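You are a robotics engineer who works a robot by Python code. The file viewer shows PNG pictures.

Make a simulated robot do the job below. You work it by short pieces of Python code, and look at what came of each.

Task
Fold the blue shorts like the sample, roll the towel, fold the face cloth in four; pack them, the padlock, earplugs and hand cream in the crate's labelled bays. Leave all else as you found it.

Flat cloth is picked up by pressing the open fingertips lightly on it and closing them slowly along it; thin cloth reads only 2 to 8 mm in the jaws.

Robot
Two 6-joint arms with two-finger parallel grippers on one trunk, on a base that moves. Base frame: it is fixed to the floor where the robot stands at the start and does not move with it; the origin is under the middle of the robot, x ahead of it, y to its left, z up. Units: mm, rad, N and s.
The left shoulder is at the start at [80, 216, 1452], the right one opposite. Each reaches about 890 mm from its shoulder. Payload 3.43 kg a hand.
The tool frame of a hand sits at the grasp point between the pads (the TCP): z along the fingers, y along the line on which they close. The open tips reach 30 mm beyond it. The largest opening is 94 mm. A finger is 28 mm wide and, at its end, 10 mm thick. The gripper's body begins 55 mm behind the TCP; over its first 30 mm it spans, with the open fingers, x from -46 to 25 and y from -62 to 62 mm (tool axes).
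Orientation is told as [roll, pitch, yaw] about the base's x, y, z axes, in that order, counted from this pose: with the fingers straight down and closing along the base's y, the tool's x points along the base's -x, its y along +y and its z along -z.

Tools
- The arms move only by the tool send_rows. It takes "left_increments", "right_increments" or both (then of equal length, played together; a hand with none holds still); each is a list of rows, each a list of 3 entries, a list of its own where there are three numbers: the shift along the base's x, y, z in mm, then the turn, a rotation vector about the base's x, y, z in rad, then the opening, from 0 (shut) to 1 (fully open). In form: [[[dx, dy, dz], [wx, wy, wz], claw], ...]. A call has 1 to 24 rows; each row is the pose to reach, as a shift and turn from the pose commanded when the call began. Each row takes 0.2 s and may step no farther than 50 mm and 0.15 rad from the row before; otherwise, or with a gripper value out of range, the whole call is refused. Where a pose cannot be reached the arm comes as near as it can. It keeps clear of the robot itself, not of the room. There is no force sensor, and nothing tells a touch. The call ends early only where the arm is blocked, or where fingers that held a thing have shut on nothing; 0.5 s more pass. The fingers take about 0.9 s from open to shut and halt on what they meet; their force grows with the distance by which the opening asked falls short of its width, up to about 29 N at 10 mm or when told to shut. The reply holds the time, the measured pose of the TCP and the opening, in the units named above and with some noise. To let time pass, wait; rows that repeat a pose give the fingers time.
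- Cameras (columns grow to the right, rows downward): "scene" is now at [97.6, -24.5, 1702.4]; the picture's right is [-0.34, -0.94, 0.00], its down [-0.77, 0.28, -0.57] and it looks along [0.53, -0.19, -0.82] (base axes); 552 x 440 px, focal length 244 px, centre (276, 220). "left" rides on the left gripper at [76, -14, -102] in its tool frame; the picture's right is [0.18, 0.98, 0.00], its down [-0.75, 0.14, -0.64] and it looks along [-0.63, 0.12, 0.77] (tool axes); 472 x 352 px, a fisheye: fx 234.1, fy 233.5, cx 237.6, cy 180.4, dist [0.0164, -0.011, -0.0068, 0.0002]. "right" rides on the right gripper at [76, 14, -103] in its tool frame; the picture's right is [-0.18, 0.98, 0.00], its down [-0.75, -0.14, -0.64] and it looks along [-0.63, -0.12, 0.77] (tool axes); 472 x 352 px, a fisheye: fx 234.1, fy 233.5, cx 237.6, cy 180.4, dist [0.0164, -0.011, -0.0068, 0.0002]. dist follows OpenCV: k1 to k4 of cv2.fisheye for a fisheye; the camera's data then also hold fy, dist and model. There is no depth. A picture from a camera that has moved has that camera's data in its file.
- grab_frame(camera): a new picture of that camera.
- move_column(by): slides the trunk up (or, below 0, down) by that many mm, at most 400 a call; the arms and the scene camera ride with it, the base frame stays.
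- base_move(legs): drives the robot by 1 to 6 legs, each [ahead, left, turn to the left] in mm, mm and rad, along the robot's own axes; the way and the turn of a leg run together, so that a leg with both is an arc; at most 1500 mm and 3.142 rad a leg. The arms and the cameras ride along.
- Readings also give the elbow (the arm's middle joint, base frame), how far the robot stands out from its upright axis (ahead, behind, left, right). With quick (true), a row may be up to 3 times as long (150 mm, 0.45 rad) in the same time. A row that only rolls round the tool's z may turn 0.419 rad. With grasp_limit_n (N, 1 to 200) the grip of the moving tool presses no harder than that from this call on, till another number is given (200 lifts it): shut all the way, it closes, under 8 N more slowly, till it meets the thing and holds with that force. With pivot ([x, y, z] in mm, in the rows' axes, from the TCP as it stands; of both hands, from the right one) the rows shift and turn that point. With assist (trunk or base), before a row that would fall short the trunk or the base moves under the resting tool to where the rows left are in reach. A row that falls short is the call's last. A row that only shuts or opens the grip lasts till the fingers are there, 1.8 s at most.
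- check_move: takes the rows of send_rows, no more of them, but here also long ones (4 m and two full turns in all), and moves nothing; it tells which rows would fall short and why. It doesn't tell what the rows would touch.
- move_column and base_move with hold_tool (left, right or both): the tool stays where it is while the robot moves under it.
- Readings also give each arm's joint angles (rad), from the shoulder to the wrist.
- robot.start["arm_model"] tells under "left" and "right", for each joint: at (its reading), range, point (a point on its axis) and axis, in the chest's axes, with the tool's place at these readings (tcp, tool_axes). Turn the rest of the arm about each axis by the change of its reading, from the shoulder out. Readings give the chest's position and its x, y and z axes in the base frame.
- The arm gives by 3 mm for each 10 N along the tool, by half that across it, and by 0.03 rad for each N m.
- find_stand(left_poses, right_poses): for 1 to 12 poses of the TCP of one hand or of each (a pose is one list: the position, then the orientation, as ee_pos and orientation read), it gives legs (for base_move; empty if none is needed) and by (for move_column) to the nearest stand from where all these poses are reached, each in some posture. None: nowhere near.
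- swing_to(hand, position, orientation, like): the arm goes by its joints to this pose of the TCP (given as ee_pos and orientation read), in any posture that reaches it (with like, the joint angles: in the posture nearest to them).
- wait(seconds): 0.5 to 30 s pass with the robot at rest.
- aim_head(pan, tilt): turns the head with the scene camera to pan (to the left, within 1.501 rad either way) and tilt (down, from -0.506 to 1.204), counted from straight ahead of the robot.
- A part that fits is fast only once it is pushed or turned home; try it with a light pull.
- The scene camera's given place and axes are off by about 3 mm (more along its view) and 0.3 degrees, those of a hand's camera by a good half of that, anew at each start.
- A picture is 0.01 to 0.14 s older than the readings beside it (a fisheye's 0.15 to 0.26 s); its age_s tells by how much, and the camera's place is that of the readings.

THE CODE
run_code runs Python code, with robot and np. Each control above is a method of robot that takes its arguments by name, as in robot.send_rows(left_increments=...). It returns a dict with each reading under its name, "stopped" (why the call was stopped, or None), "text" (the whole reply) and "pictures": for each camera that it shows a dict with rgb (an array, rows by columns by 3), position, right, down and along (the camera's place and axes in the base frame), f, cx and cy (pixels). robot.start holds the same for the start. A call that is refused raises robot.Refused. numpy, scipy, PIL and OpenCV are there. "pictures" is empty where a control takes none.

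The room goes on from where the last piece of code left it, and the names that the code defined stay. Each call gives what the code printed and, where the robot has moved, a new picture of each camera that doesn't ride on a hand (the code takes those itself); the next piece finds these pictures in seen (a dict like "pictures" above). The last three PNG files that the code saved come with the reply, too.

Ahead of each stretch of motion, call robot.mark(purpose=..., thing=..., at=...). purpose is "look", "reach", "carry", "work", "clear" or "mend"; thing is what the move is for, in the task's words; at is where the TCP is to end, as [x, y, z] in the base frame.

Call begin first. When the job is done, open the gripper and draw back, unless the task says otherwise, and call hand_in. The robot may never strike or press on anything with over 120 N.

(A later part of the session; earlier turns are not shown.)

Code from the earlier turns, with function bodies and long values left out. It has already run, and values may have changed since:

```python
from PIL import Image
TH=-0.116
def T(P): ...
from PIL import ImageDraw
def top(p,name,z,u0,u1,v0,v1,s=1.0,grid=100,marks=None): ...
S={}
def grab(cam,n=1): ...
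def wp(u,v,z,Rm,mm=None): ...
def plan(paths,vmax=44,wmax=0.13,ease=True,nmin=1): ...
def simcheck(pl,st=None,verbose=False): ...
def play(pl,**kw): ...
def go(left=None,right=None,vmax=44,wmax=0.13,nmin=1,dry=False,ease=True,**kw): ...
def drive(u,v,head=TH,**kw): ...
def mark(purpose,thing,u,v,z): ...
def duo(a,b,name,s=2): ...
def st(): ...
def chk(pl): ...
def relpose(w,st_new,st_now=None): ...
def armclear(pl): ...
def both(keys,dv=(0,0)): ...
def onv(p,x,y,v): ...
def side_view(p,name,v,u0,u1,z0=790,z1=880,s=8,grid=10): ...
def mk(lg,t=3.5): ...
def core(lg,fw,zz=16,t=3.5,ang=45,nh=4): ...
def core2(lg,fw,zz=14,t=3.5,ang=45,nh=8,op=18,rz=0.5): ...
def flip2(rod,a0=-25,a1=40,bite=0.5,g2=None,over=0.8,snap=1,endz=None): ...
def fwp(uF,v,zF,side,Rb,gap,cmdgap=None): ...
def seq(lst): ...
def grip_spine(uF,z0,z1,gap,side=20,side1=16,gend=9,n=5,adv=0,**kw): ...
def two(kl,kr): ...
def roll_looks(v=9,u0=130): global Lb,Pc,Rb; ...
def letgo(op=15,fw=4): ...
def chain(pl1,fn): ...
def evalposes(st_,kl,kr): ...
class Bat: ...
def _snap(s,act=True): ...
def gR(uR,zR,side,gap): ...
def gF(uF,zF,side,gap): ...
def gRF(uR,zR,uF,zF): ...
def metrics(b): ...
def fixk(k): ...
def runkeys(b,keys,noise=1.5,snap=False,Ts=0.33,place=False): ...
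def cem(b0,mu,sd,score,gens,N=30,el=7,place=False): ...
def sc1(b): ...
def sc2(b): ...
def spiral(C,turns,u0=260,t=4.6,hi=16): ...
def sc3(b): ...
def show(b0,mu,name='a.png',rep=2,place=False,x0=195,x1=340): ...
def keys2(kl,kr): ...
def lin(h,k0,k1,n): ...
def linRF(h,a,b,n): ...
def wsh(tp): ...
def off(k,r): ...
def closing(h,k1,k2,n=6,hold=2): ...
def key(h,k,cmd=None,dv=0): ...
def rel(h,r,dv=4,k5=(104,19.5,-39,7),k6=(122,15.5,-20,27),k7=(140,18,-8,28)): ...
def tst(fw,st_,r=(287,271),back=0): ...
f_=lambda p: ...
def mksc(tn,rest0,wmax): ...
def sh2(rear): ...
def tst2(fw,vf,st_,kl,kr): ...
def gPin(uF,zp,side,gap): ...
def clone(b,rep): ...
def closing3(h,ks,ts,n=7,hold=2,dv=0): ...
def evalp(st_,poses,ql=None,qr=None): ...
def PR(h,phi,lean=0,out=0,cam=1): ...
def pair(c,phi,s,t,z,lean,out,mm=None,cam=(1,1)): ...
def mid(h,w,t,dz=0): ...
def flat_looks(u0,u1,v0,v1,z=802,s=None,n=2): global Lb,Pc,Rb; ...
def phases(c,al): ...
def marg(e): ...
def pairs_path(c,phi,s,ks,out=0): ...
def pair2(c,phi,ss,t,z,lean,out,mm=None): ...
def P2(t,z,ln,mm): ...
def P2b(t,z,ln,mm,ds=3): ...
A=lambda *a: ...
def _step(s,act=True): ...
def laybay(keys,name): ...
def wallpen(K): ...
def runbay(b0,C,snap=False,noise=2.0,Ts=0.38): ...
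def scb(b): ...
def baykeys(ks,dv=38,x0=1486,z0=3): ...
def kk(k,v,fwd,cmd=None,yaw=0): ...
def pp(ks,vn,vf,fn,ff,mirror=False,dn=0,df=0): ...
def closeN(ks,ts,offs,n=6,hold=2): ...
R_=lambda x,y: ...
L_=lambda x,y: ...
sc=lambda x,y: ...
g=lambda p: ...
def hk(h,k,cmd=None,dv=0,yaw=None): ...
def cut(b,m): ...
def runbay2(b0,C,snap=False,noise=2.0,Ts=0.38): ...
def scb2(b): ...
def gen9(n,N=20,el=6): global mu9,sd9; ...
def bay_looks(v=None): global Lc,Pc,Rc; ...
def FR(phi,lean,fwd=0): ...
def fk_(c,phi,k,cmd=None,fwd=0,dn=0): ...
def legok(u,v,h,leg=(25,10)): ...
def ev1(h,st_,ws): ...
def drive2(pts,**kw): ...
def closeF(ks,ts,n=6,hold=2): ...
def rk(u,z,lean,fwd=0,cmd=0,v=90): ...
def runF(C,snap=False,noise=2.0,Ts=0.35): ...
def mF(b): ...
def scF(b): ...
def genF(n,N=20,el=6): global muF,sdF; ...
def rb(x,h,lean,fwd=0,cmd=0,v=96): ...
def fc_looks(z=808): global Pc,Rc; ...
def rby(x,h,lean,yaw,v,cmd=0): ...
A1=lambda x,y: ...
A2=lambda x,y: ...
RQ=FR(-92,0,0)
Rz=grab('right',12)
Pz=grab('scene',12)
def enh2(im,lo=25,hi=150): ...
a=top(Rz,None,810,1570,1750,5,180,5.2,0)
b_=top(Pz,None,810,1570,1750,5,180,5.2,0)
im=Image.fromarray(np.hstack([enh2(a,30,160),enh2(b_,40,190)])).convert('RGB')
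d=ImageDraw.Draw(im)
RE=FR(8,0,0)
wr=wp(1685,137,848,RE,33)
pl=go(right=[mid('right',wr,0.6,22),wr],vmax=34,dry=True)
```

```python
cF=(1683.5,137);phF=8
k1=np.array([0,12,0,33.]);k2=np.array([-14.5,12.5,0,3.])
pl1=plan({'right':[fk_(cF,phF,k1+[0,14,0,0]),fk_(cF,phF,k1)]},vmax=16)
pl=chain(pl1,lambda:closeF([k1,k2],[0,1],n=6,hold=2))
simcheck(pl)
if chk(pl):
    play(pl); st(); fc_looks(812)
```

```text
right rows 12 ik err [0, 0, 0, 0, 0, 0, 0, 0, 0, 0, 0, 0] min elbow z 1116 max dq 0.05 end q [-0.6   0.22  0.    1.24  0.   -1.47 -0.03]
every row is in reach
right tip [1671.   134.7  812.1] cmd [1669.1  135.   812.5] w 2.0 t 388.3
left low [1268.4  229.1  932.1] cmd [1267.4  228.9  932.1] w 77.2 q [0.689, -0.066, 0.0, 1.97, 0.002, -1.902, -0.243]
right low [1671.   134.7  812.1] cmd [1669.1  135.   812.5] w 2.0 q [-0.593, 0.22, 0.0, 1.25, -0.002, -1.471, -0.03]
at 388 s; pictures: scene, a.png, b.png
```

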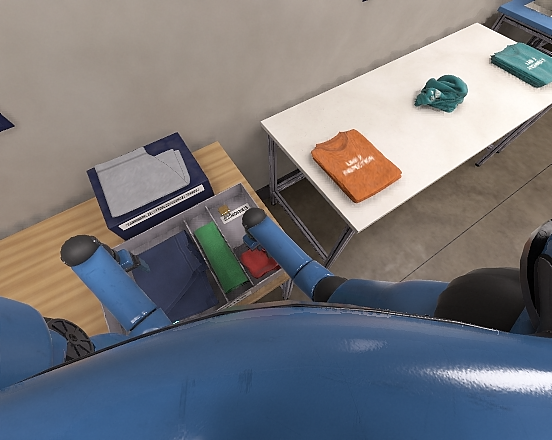

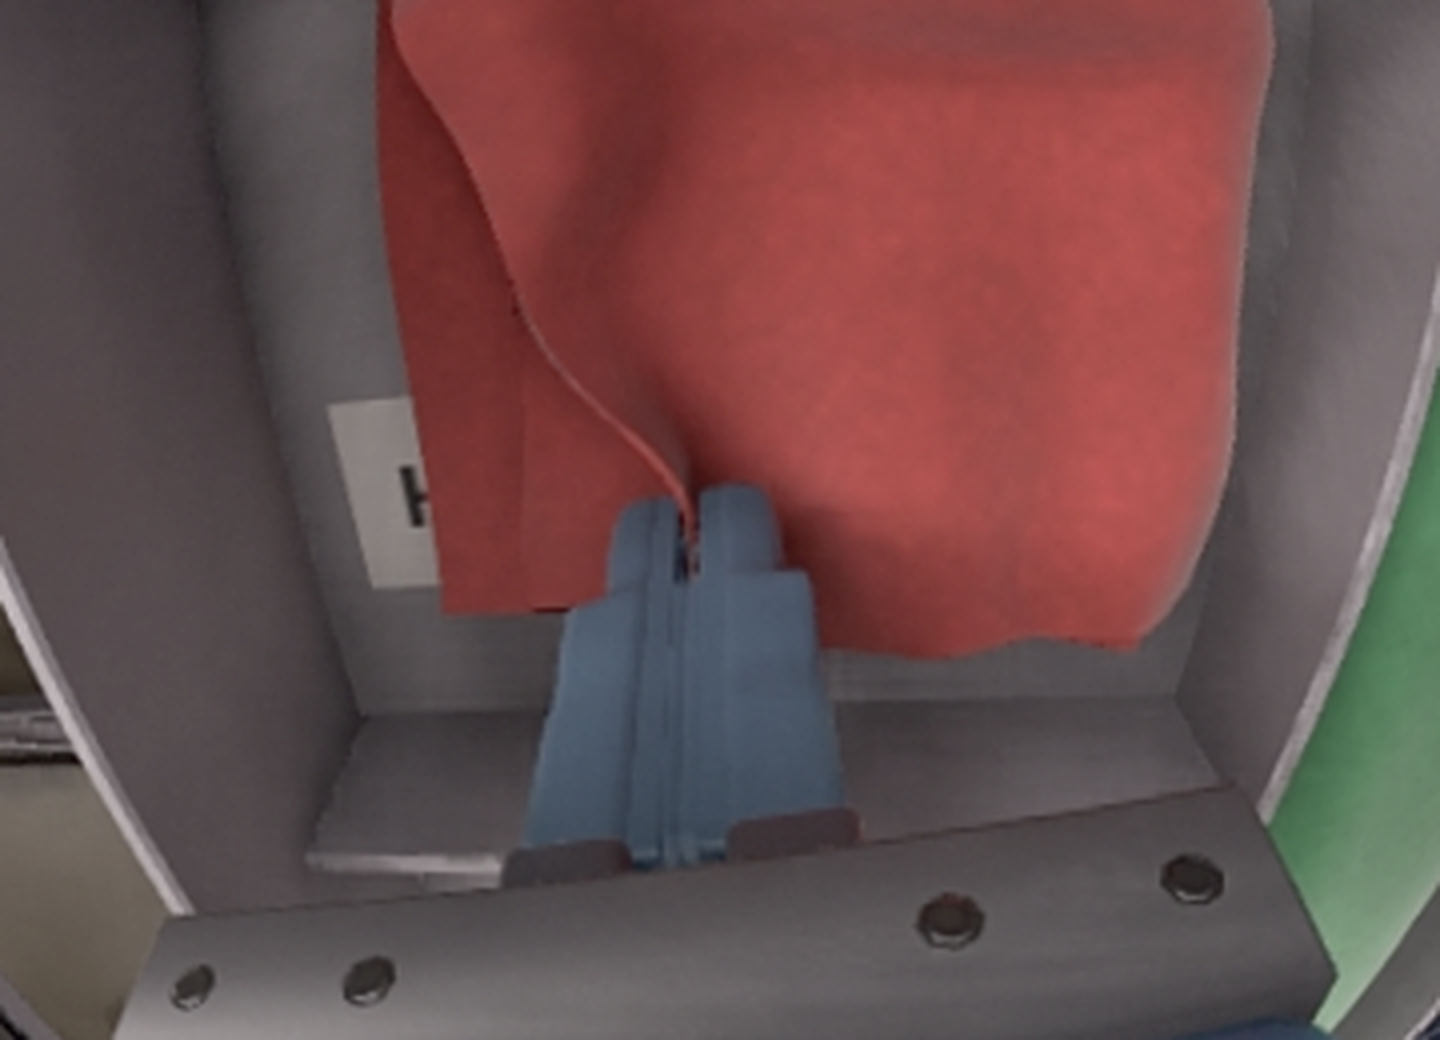

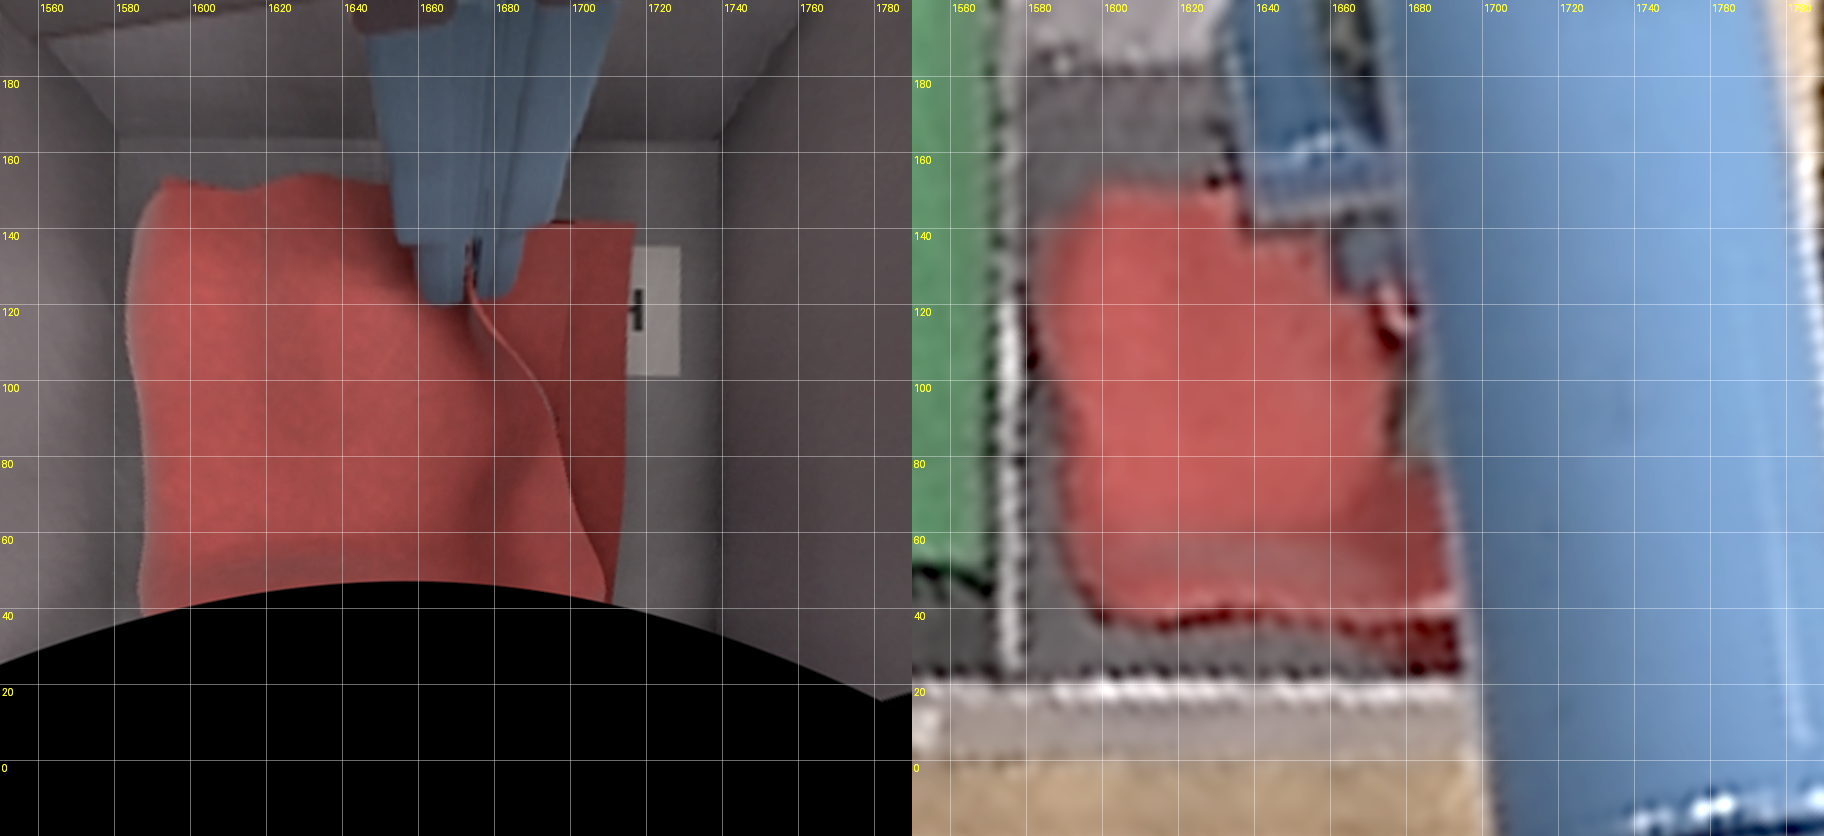

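```python
pl=go(right=[wp(1668,134,828,FR(7,0,0),0),wp(1678,126,840,FR(1,-3,0),0),wp(1694,118,830,FR(-4,-6,0),0)],vmax=11,dry=True)
if chk(pl):
    play(pl); st(); fc_looks(810)
```

```text
right rows 7 ik err [0, 0, 0, 0, 0, 0, 0] min elbow z 1109 max dq 0.04 end q [-0.48  0.15  0.    1.39  0.1  -1.54  0.06]
every row is in reach
right tip [1696.   117.7  829.8] cmd [1694.  118.  830.] w 2.0 t 390.0
left low [1268.4  229.1  932.2] cmd [1267.4  228.9  932.1] w 77.2 q [0.689, -0.066, 0.0, 1.97, 0.002, -1.902, -0.243]
right low [1696.   117.7  829.8] cmd [1694.  118.  830.] w 2.0 q [-0.476, 0.143, 0.0, 1.401, 0.101, -1.538, 0.059]
at 390 s; pictures: scene, a.png, b.png
```

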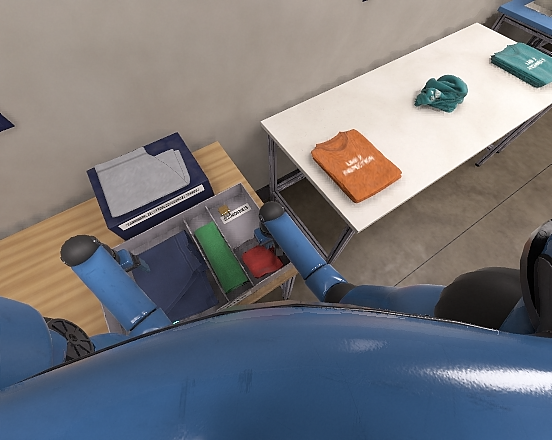

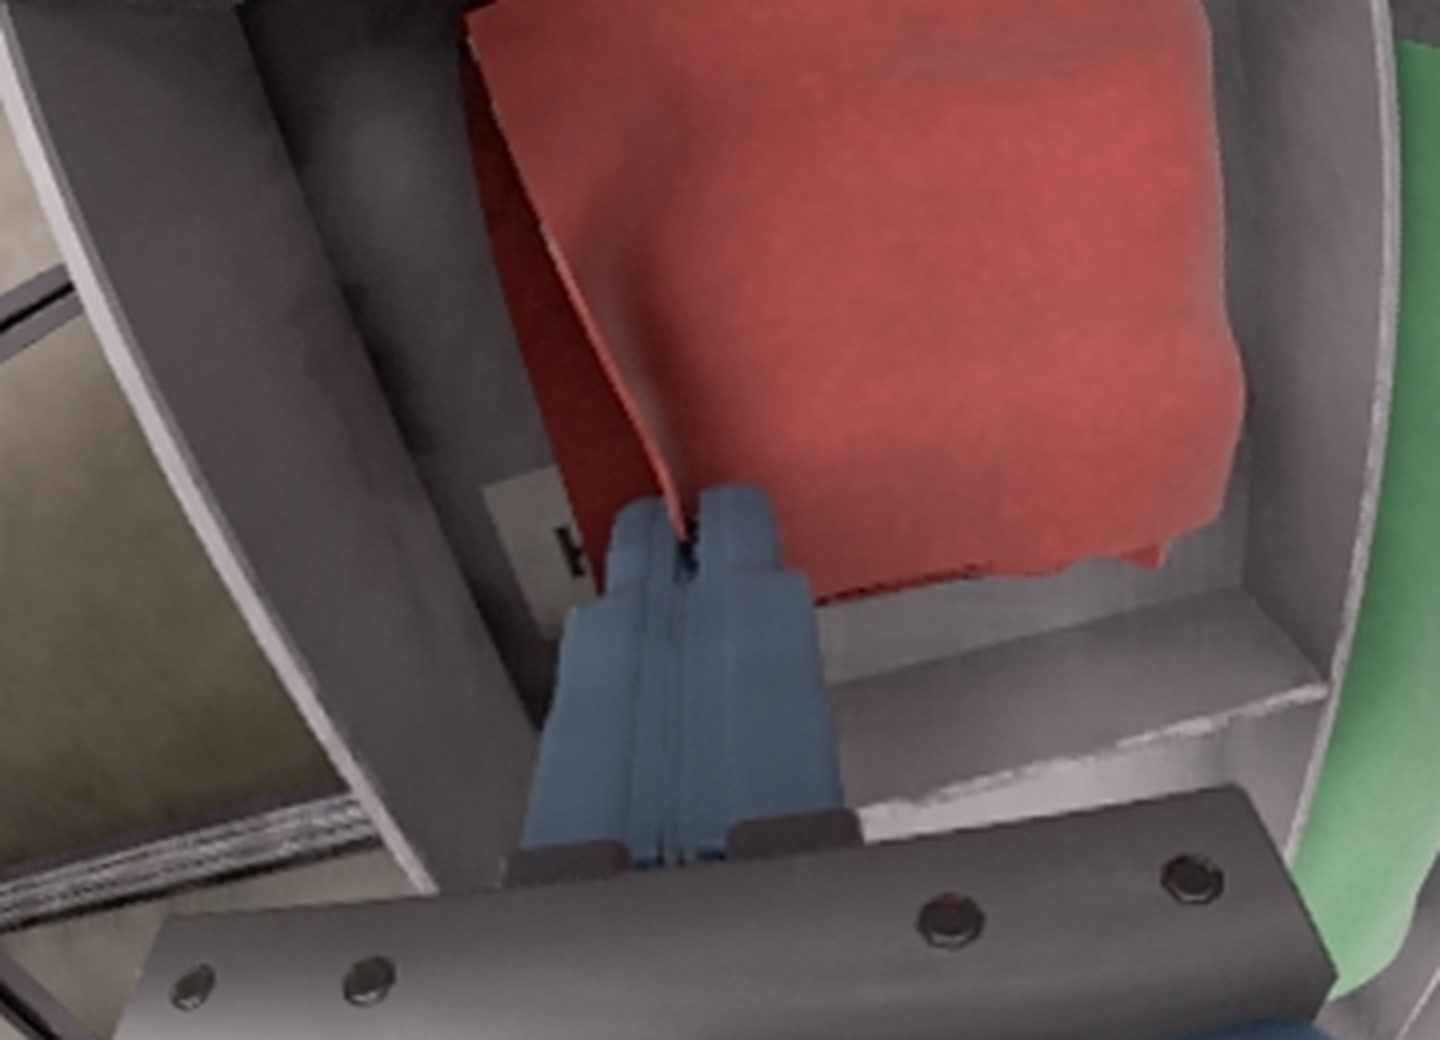

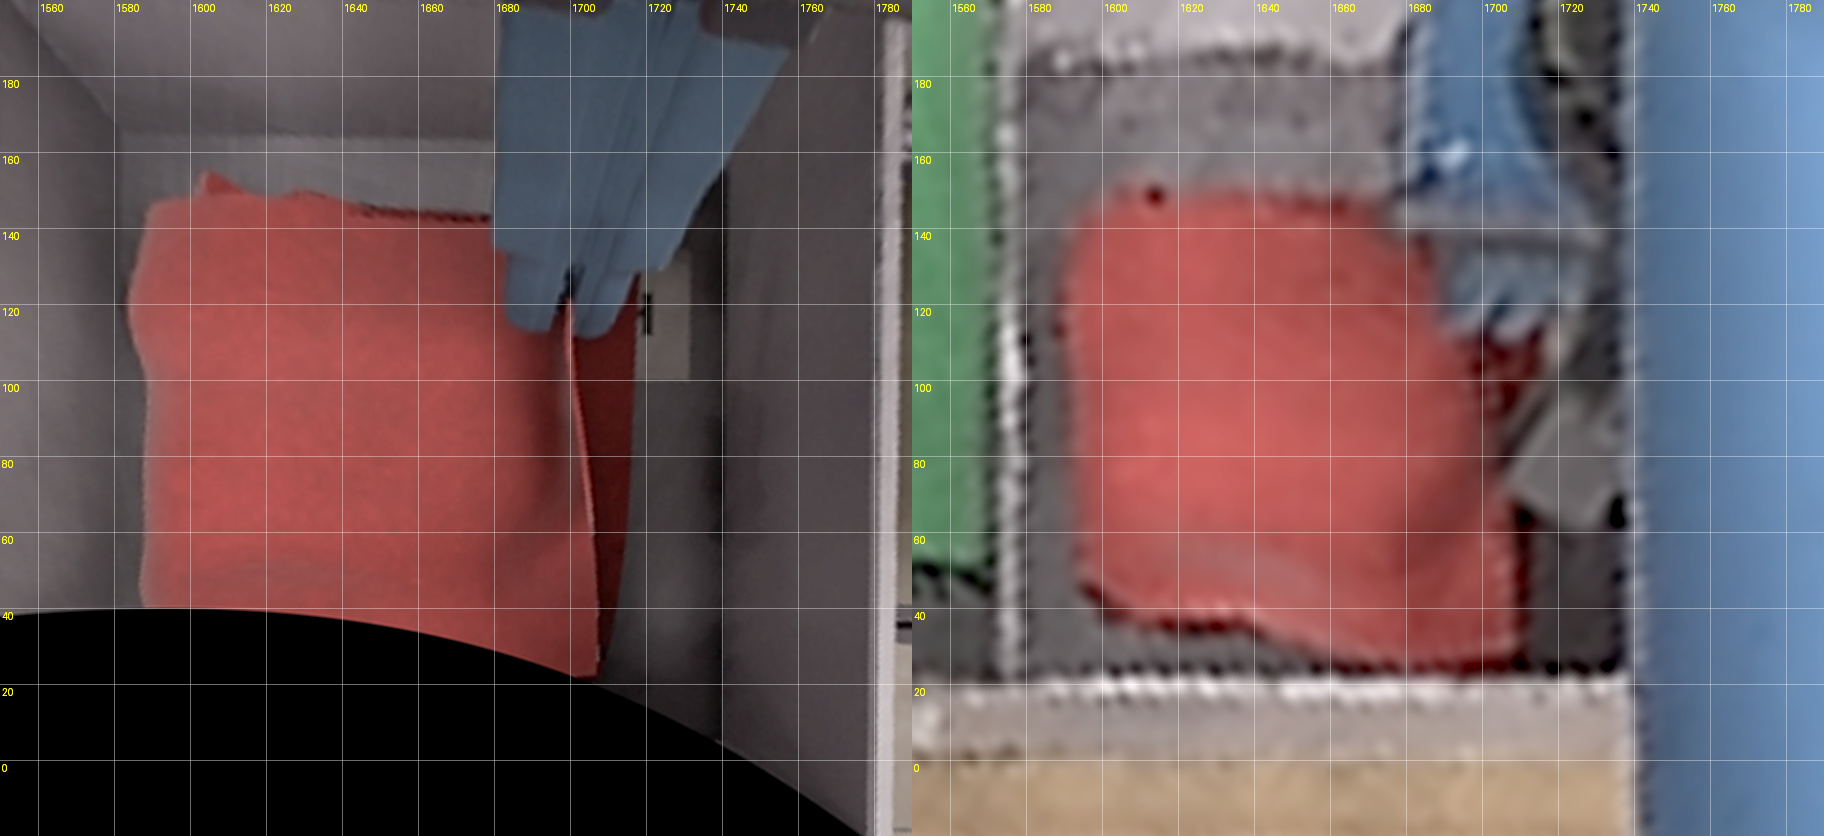

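```python
pl1=plan({'right':[wp(1698,121,816,FR(-4,-5,0),0)]},vmax=10,nmin=2)
rows=[wp(1700,121,816,FR(-4,-2,0),9),wp(1702,121,816.5,FR(-4,0,0),15),wp(1703.5,121,818,FR(-4,1,0),17),wp(1704,121,822,FR(-4,1,0),17)]
pl=chain({'right':pl1['right']+rows},lambda:plan({'right':[wp(1704,120,850,FR(-4,1,0),17),wp(1715,108,895,FR(-7,2,1),30),wp(1765,60,930,FR(-15,3,3),64)]},vmax=32))
simcheck(pl)
if chk(pl):
    n1=len(pl1['right'])+4
    play({'right':pl['right'][:n1]}); mark('clear','face cloth',1765,60,960); play({'right':pl['right'][n1:]}); st(); fc_looks(810)
```

```text
right rows 13 ik err [0, 0, 0, 0, 0, 0, 0, 0, 0, 0, 0, 0, 0] min elbow z 1099 max dq 0.12 end q [-0.39 -0.02  0.    1.91 -0.06 -1.85  0.15]
every row is in reach
right tip [1705.7  120.5  821.5] cmd [1704.  121.  822.] w 16.8 t 391.7
right tip [1766.7   59.8  929.5] cmd [1765.   60.  930.] w 64.4 t 393.5
left low [1268.3  229.4  932. ] cmd [1267.4  228.9  932.1] w 77.2 q [0.689, -0.066, 0.0, 1.97, 0.002, -1.902, -0.243]
right low [1763.3   47.3  928.8] cmd [1761.7   47.5  929.3] w 64.4 q [-0.379, -0.023, 0.0, 1.916, -0.056, -1.847, 0.141]
at 394 s; pictures: scene, a.png, b.png
```

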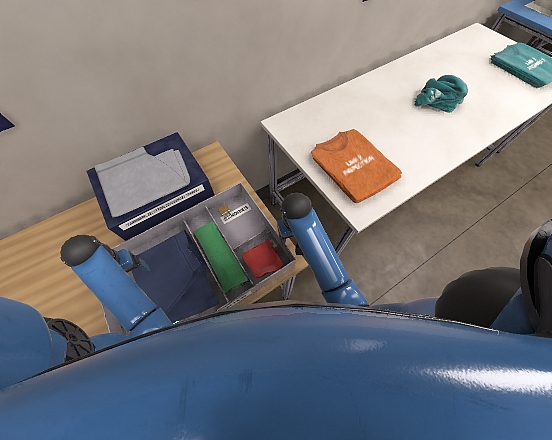

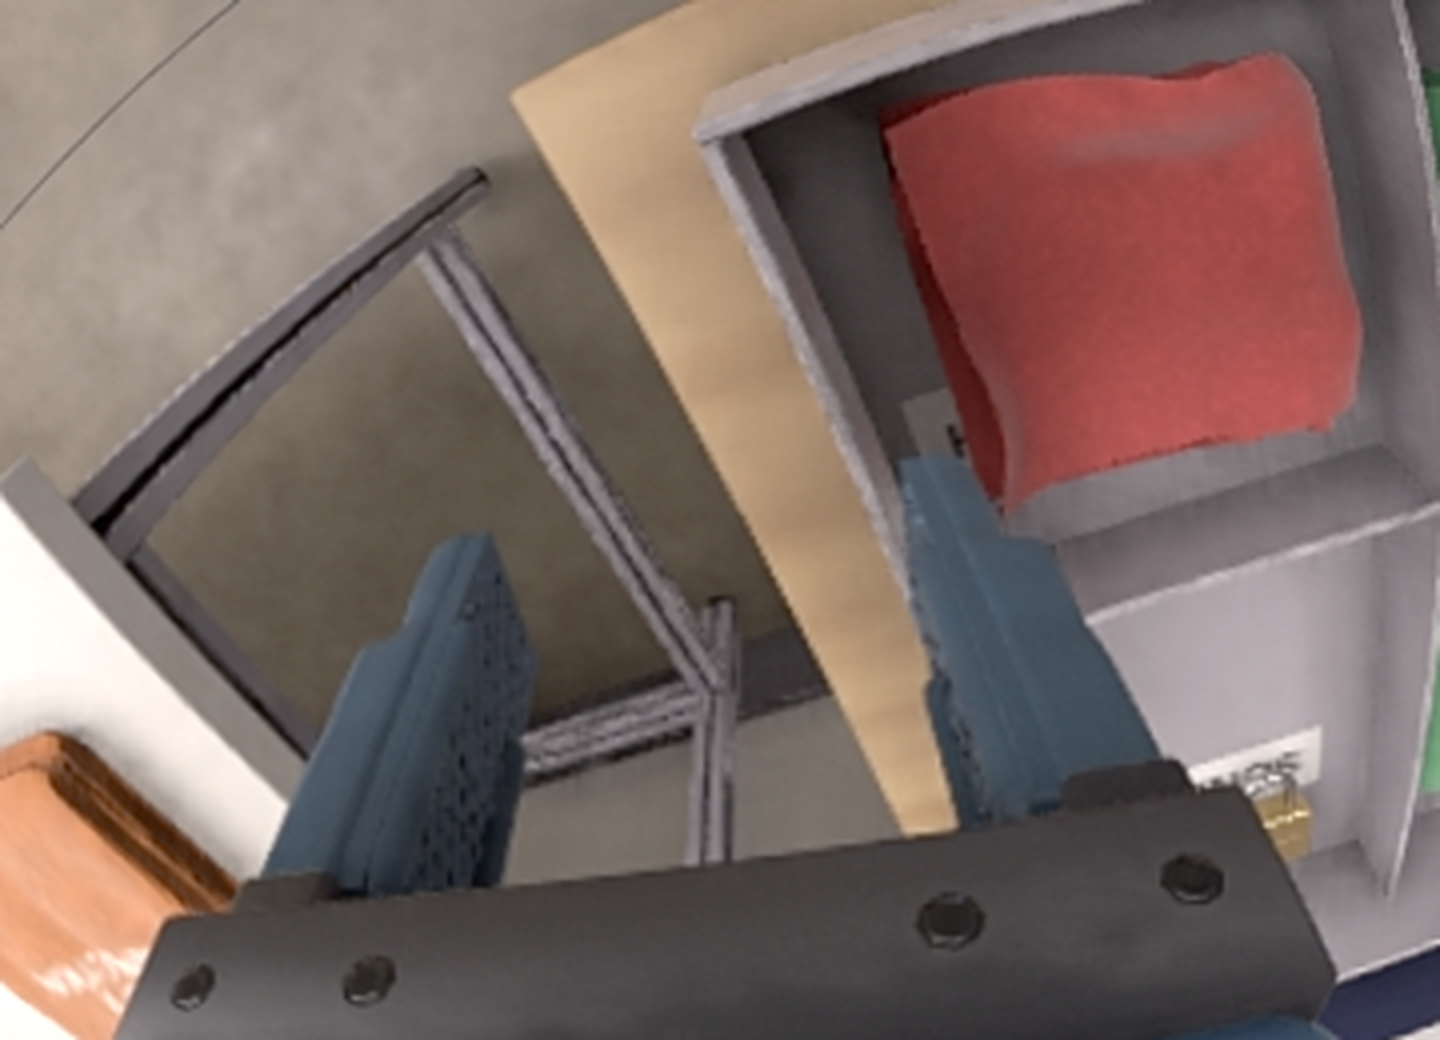

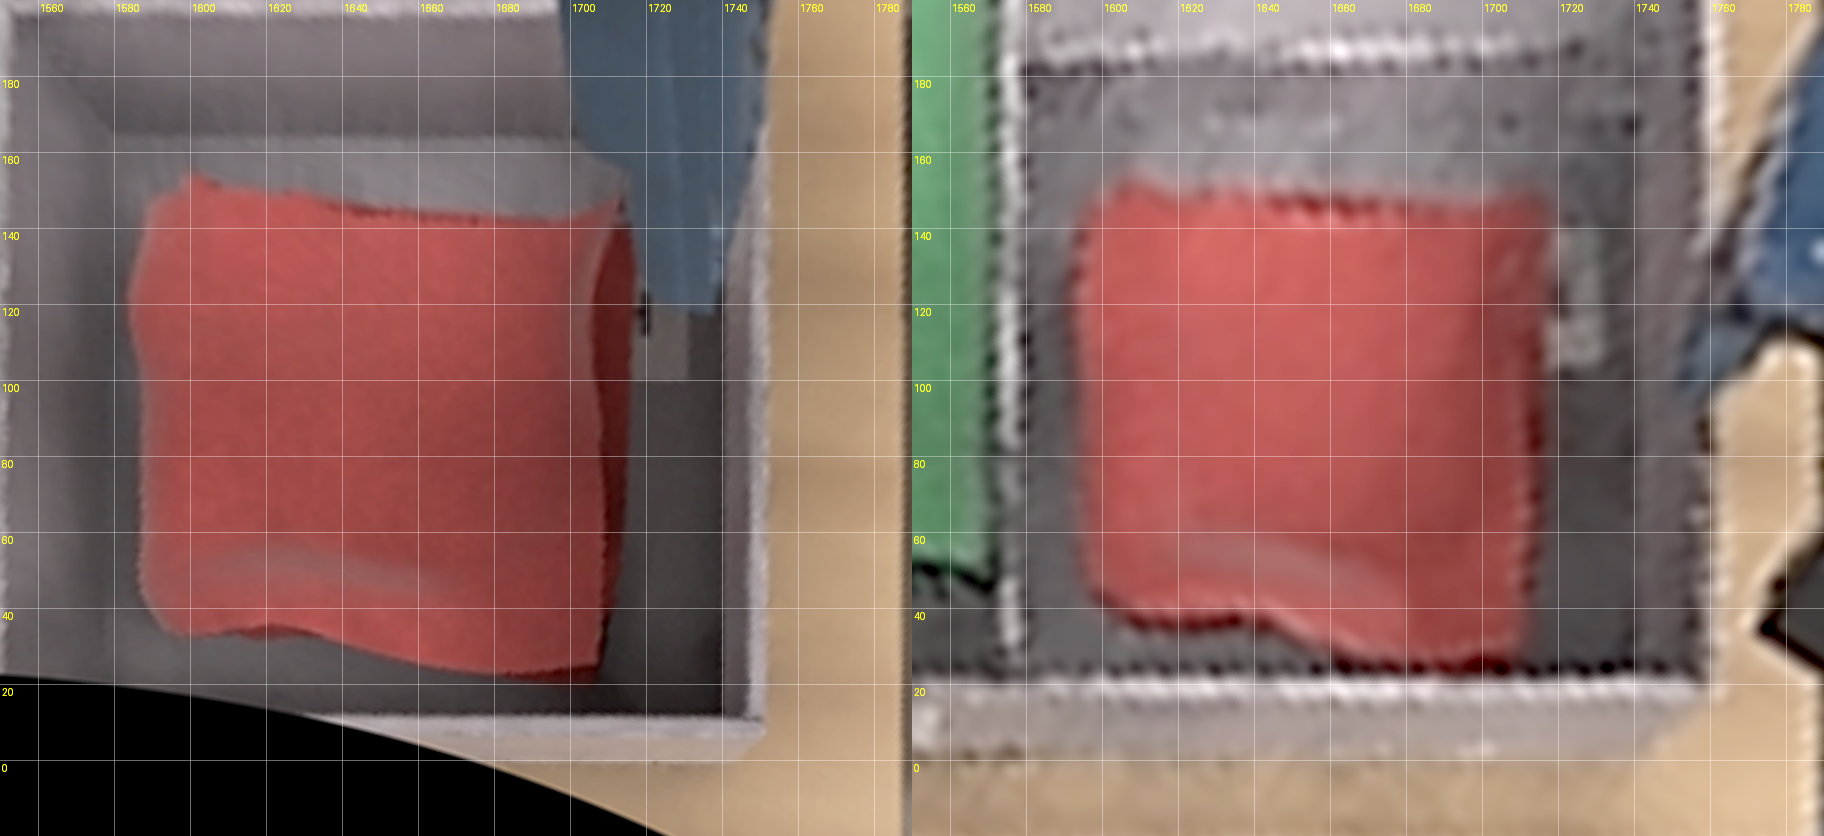

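```python
mark('reach','earplugs',681,49,852)
drive(308,-245,TH-0.46)
st(); Lc=grab('left',2);Rc=grab('right',2);Pc=grab('scene',4); duo(Lc,Rc,'a.png')
Image.fromarray(np.vstack([np.hstack([top(p,None,842,0,140,180,320,4.5,10) for p in (Lc,Pc)]),np.hstack([top(p,None,860,610,750,-20,120,4.5,10) for p in (Rc,Pc)])])).save('b.png')
```

```text
base None [ 317.952 -244.644   -0.461 1462.1  ] t 401.6
left low [ 86.3 239.9 932. ] cmd [ 86.3 239.9 932. ] w 77.2 q [0.689, -0.066, 0.0, 1.97, 0.002, -1.902, -0.241]
right low [584.8  69.  929.2] cmd [584.8  69.  929.2] w 64.4 q [-0.379, -0.023, 0.0, 1.915, -0.056, -1.847, 0.143]
at 402 s; pictures: scene, a.png, b.png
```

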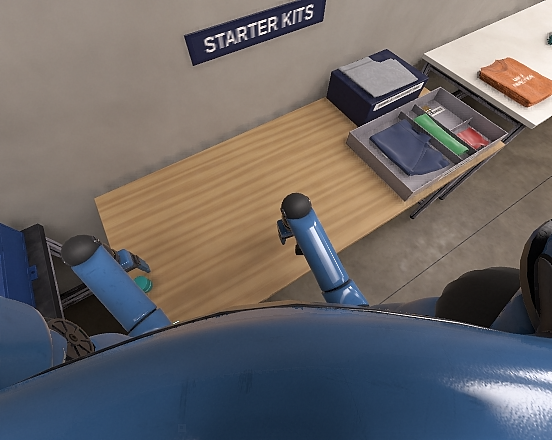

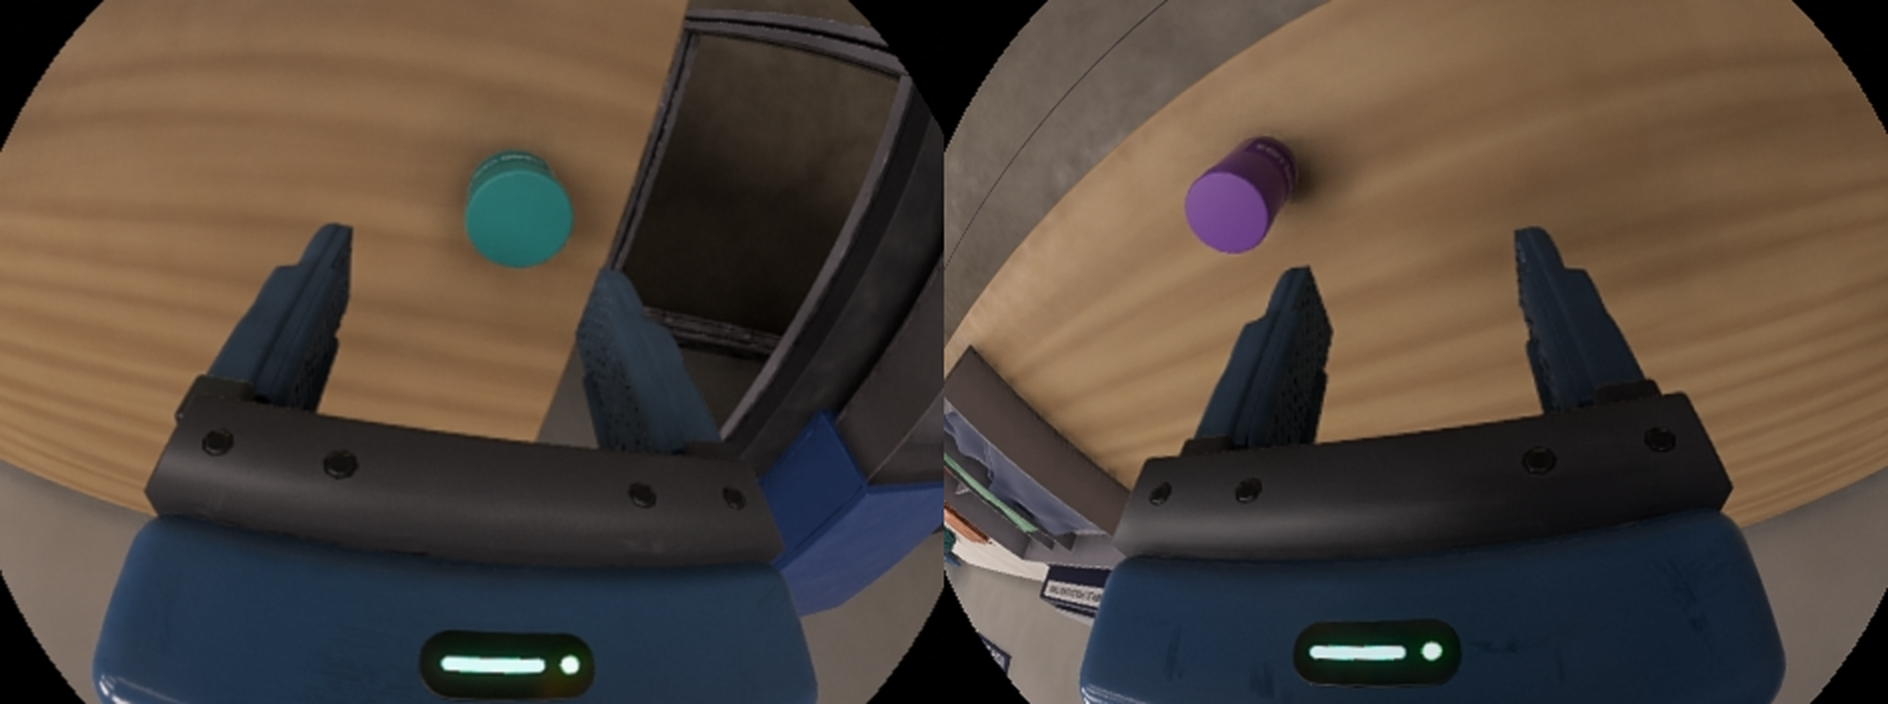

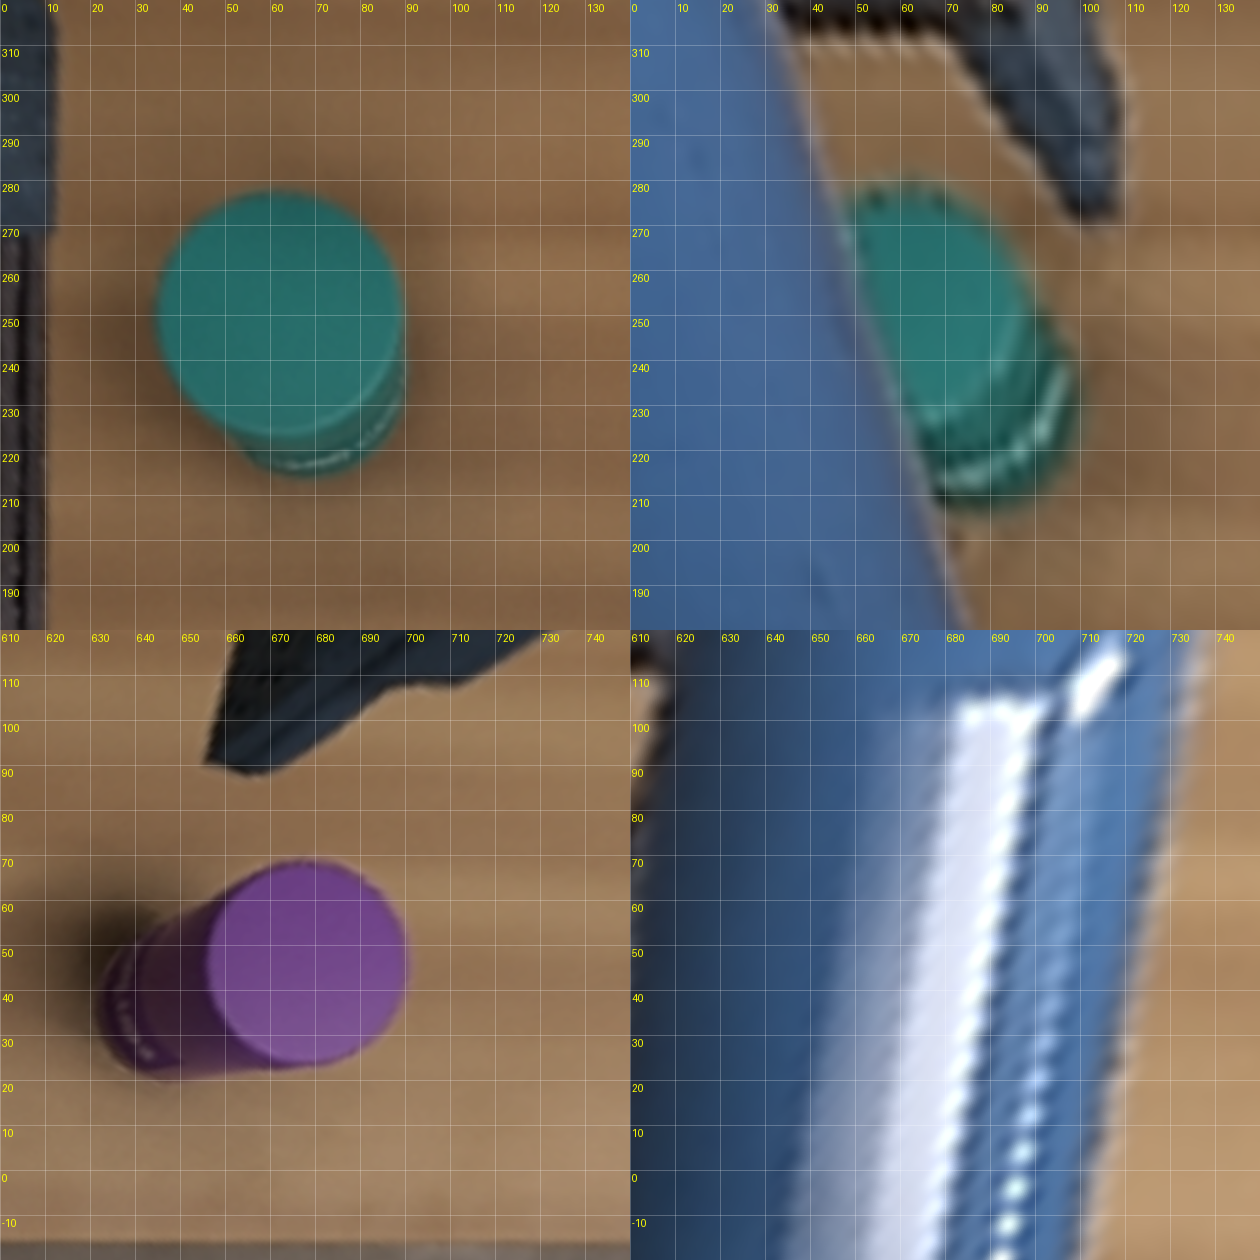

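```python
R0_=FR(0,0,0)
pl1=plan({'right':[wp(655,52,905,FR(-4,1,1),68),wp(679,45.7,868,R0_,68),wp(679,45.7,824,R0_,64)]},vmax=32)
pl={'right':pl1['right']+[wp(679,45.7,824,R0_,0)]}
simcheck(pl)
if chk(pl):
    play(pl,grasp_limit_n=18)
    mark('reach','hand cream',62,251,843)
    pl1=plan({'left':[wp(64,250,875,R0_,78),wp(61.7,250.7,850,R0_,78),wp(61.7,250.7,813,R0_,74)]},vmax=30)
    pl={'left':pl1['left']+[wp(61.7,250.7,813,R0_,0)]}
    if chk(pl): play(pl,grasp_limit_n=18)
    st(); Lc=grab('left');Rc=grab('right'); duo(Lc,Rc,'a.png')
```

```text
right rows 8 ik err [0, 0, 0, 0, 0, 0, 0, 0] min elbow z 1098 max dq 0.15 end q [-0.06 -0.03  0.    1.6   0.   -1.56 -0.4 ]
every row is in reach
right tip [679.7  45.3 823.5] cmd [679.   45.7 824. ] w 44.9 t 404.7
every row is in reach
left tip [ 62.5 250.6 812.7] cmd [ 61.7 250.7 813. ] w 52.8 t 407.5
left low [ 62.5 250.6 812.7] cmd [ 61.7 250.7 813. ] w 52.8 q [0.752, -0.026, 0.0, 1.553, 0.002, -1.529, -0.297]
right low [679.9  45.7 823.4] cmd [679.   45.7 824. ] w 44.9 q [-0.058, -0.037, 0.0, 1.597, 0.003, -1.564, -0.396]
at 407 s; pictures: scene, a.png
```

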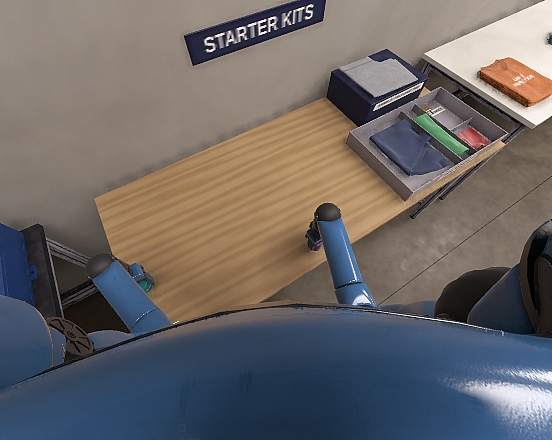

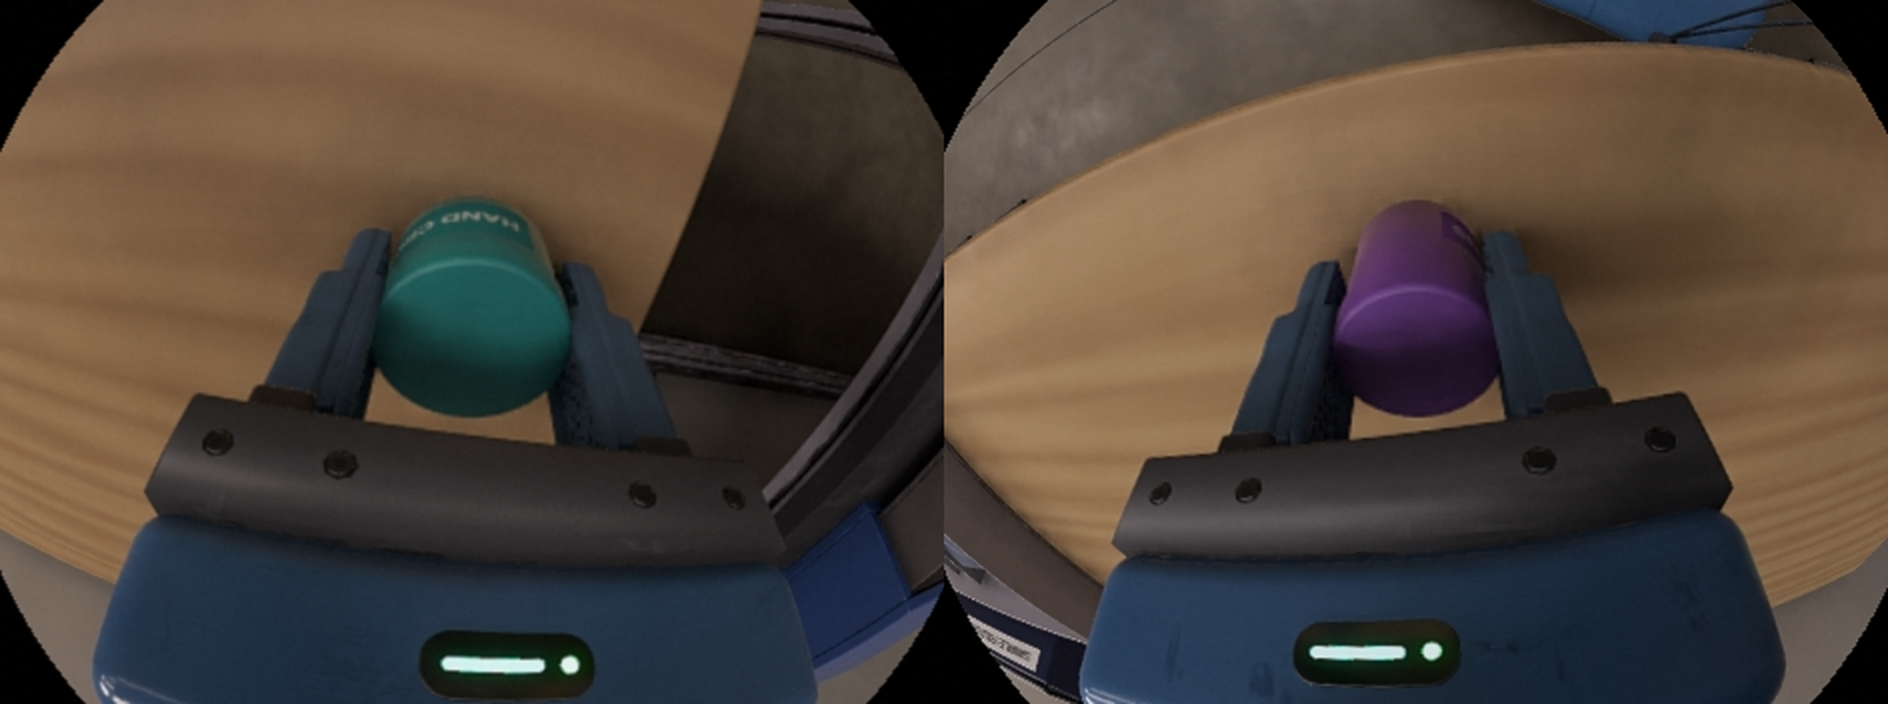

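```python
mark('carry','earplugs',1688,210,859)
stC=(1490,-240,-0.46,1462)
wR=relpose(wp(1688,205,928,R0_,0),stC); wL=relpose(wp(1450,275,925,R0_,0),stC)
pl=go(left=[wp(64,251,865,R0_,0),mid('left',wL,0.55,38),wL],right=[wp(677,47,872,R0_,0),mid('right',wR,0.5,42),wR],vmax=38,dry=True); armclear(pl)
if chk(pl):
    play(pl)
    if S['left_width']>48 and S['right_width']>40:
        drive(1490,-228,TH-0.45)
    st(); Lc=grab('left',2);Rc=grab('right',2);Pc=grab('scene',4); duo(Lc,Rc,'a.png')
    Image.fromarray(np.hstack([top(p,None,805,1540,1790,130,420,2.5,20) for p in (Lc,Rc,Pc)])).save('b.png')
```

```text
left rows 9 ik err [0, 0, 0, 0, 0, 0, 0, 0, 0] min elbow z 1098 max dq 0.13 end q [ 0.13  0.04  0.    1.83 -0.   -1.87  0.33]
right rows 9 ik err [0, 0, 0, 0, 0, 0, 0, 0, 0] min elbow z 1099 max dq 0.1 end q [-0.52  0.33  0.    1.46  0.   -1.79  0.06]
clear [331, 331, 331, 331, 319, 261, 200, 137, 109]
every row is in reach
left tip [281.  270.9 925.4] cmd [279.6 270.8 925.1] w 52.8 t 409.7
right tip [518.3 200.9 927.9] cmd [517.6 200.6 928.1] w 44.9 t 409.7
base None [1492.193 -251.987   -0.467 1462.1  ] t 415.8
left low [1459.3  263.6  924.9] cmd [1459.3  263.6  924.9] w 52.8 q [0.127, 0.047, 0.0, 1.824, -0.002, -1.871, 0.328]
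right low [1696.5  190.6  927.9] cmd [1696.5  190.6  927.9] w 44.9 q [-0.52, 0.33, 0.0, 1.457, 0.003, -1.789, 0.065]
at 416 s; pictures: scene, a.png, b.png
```

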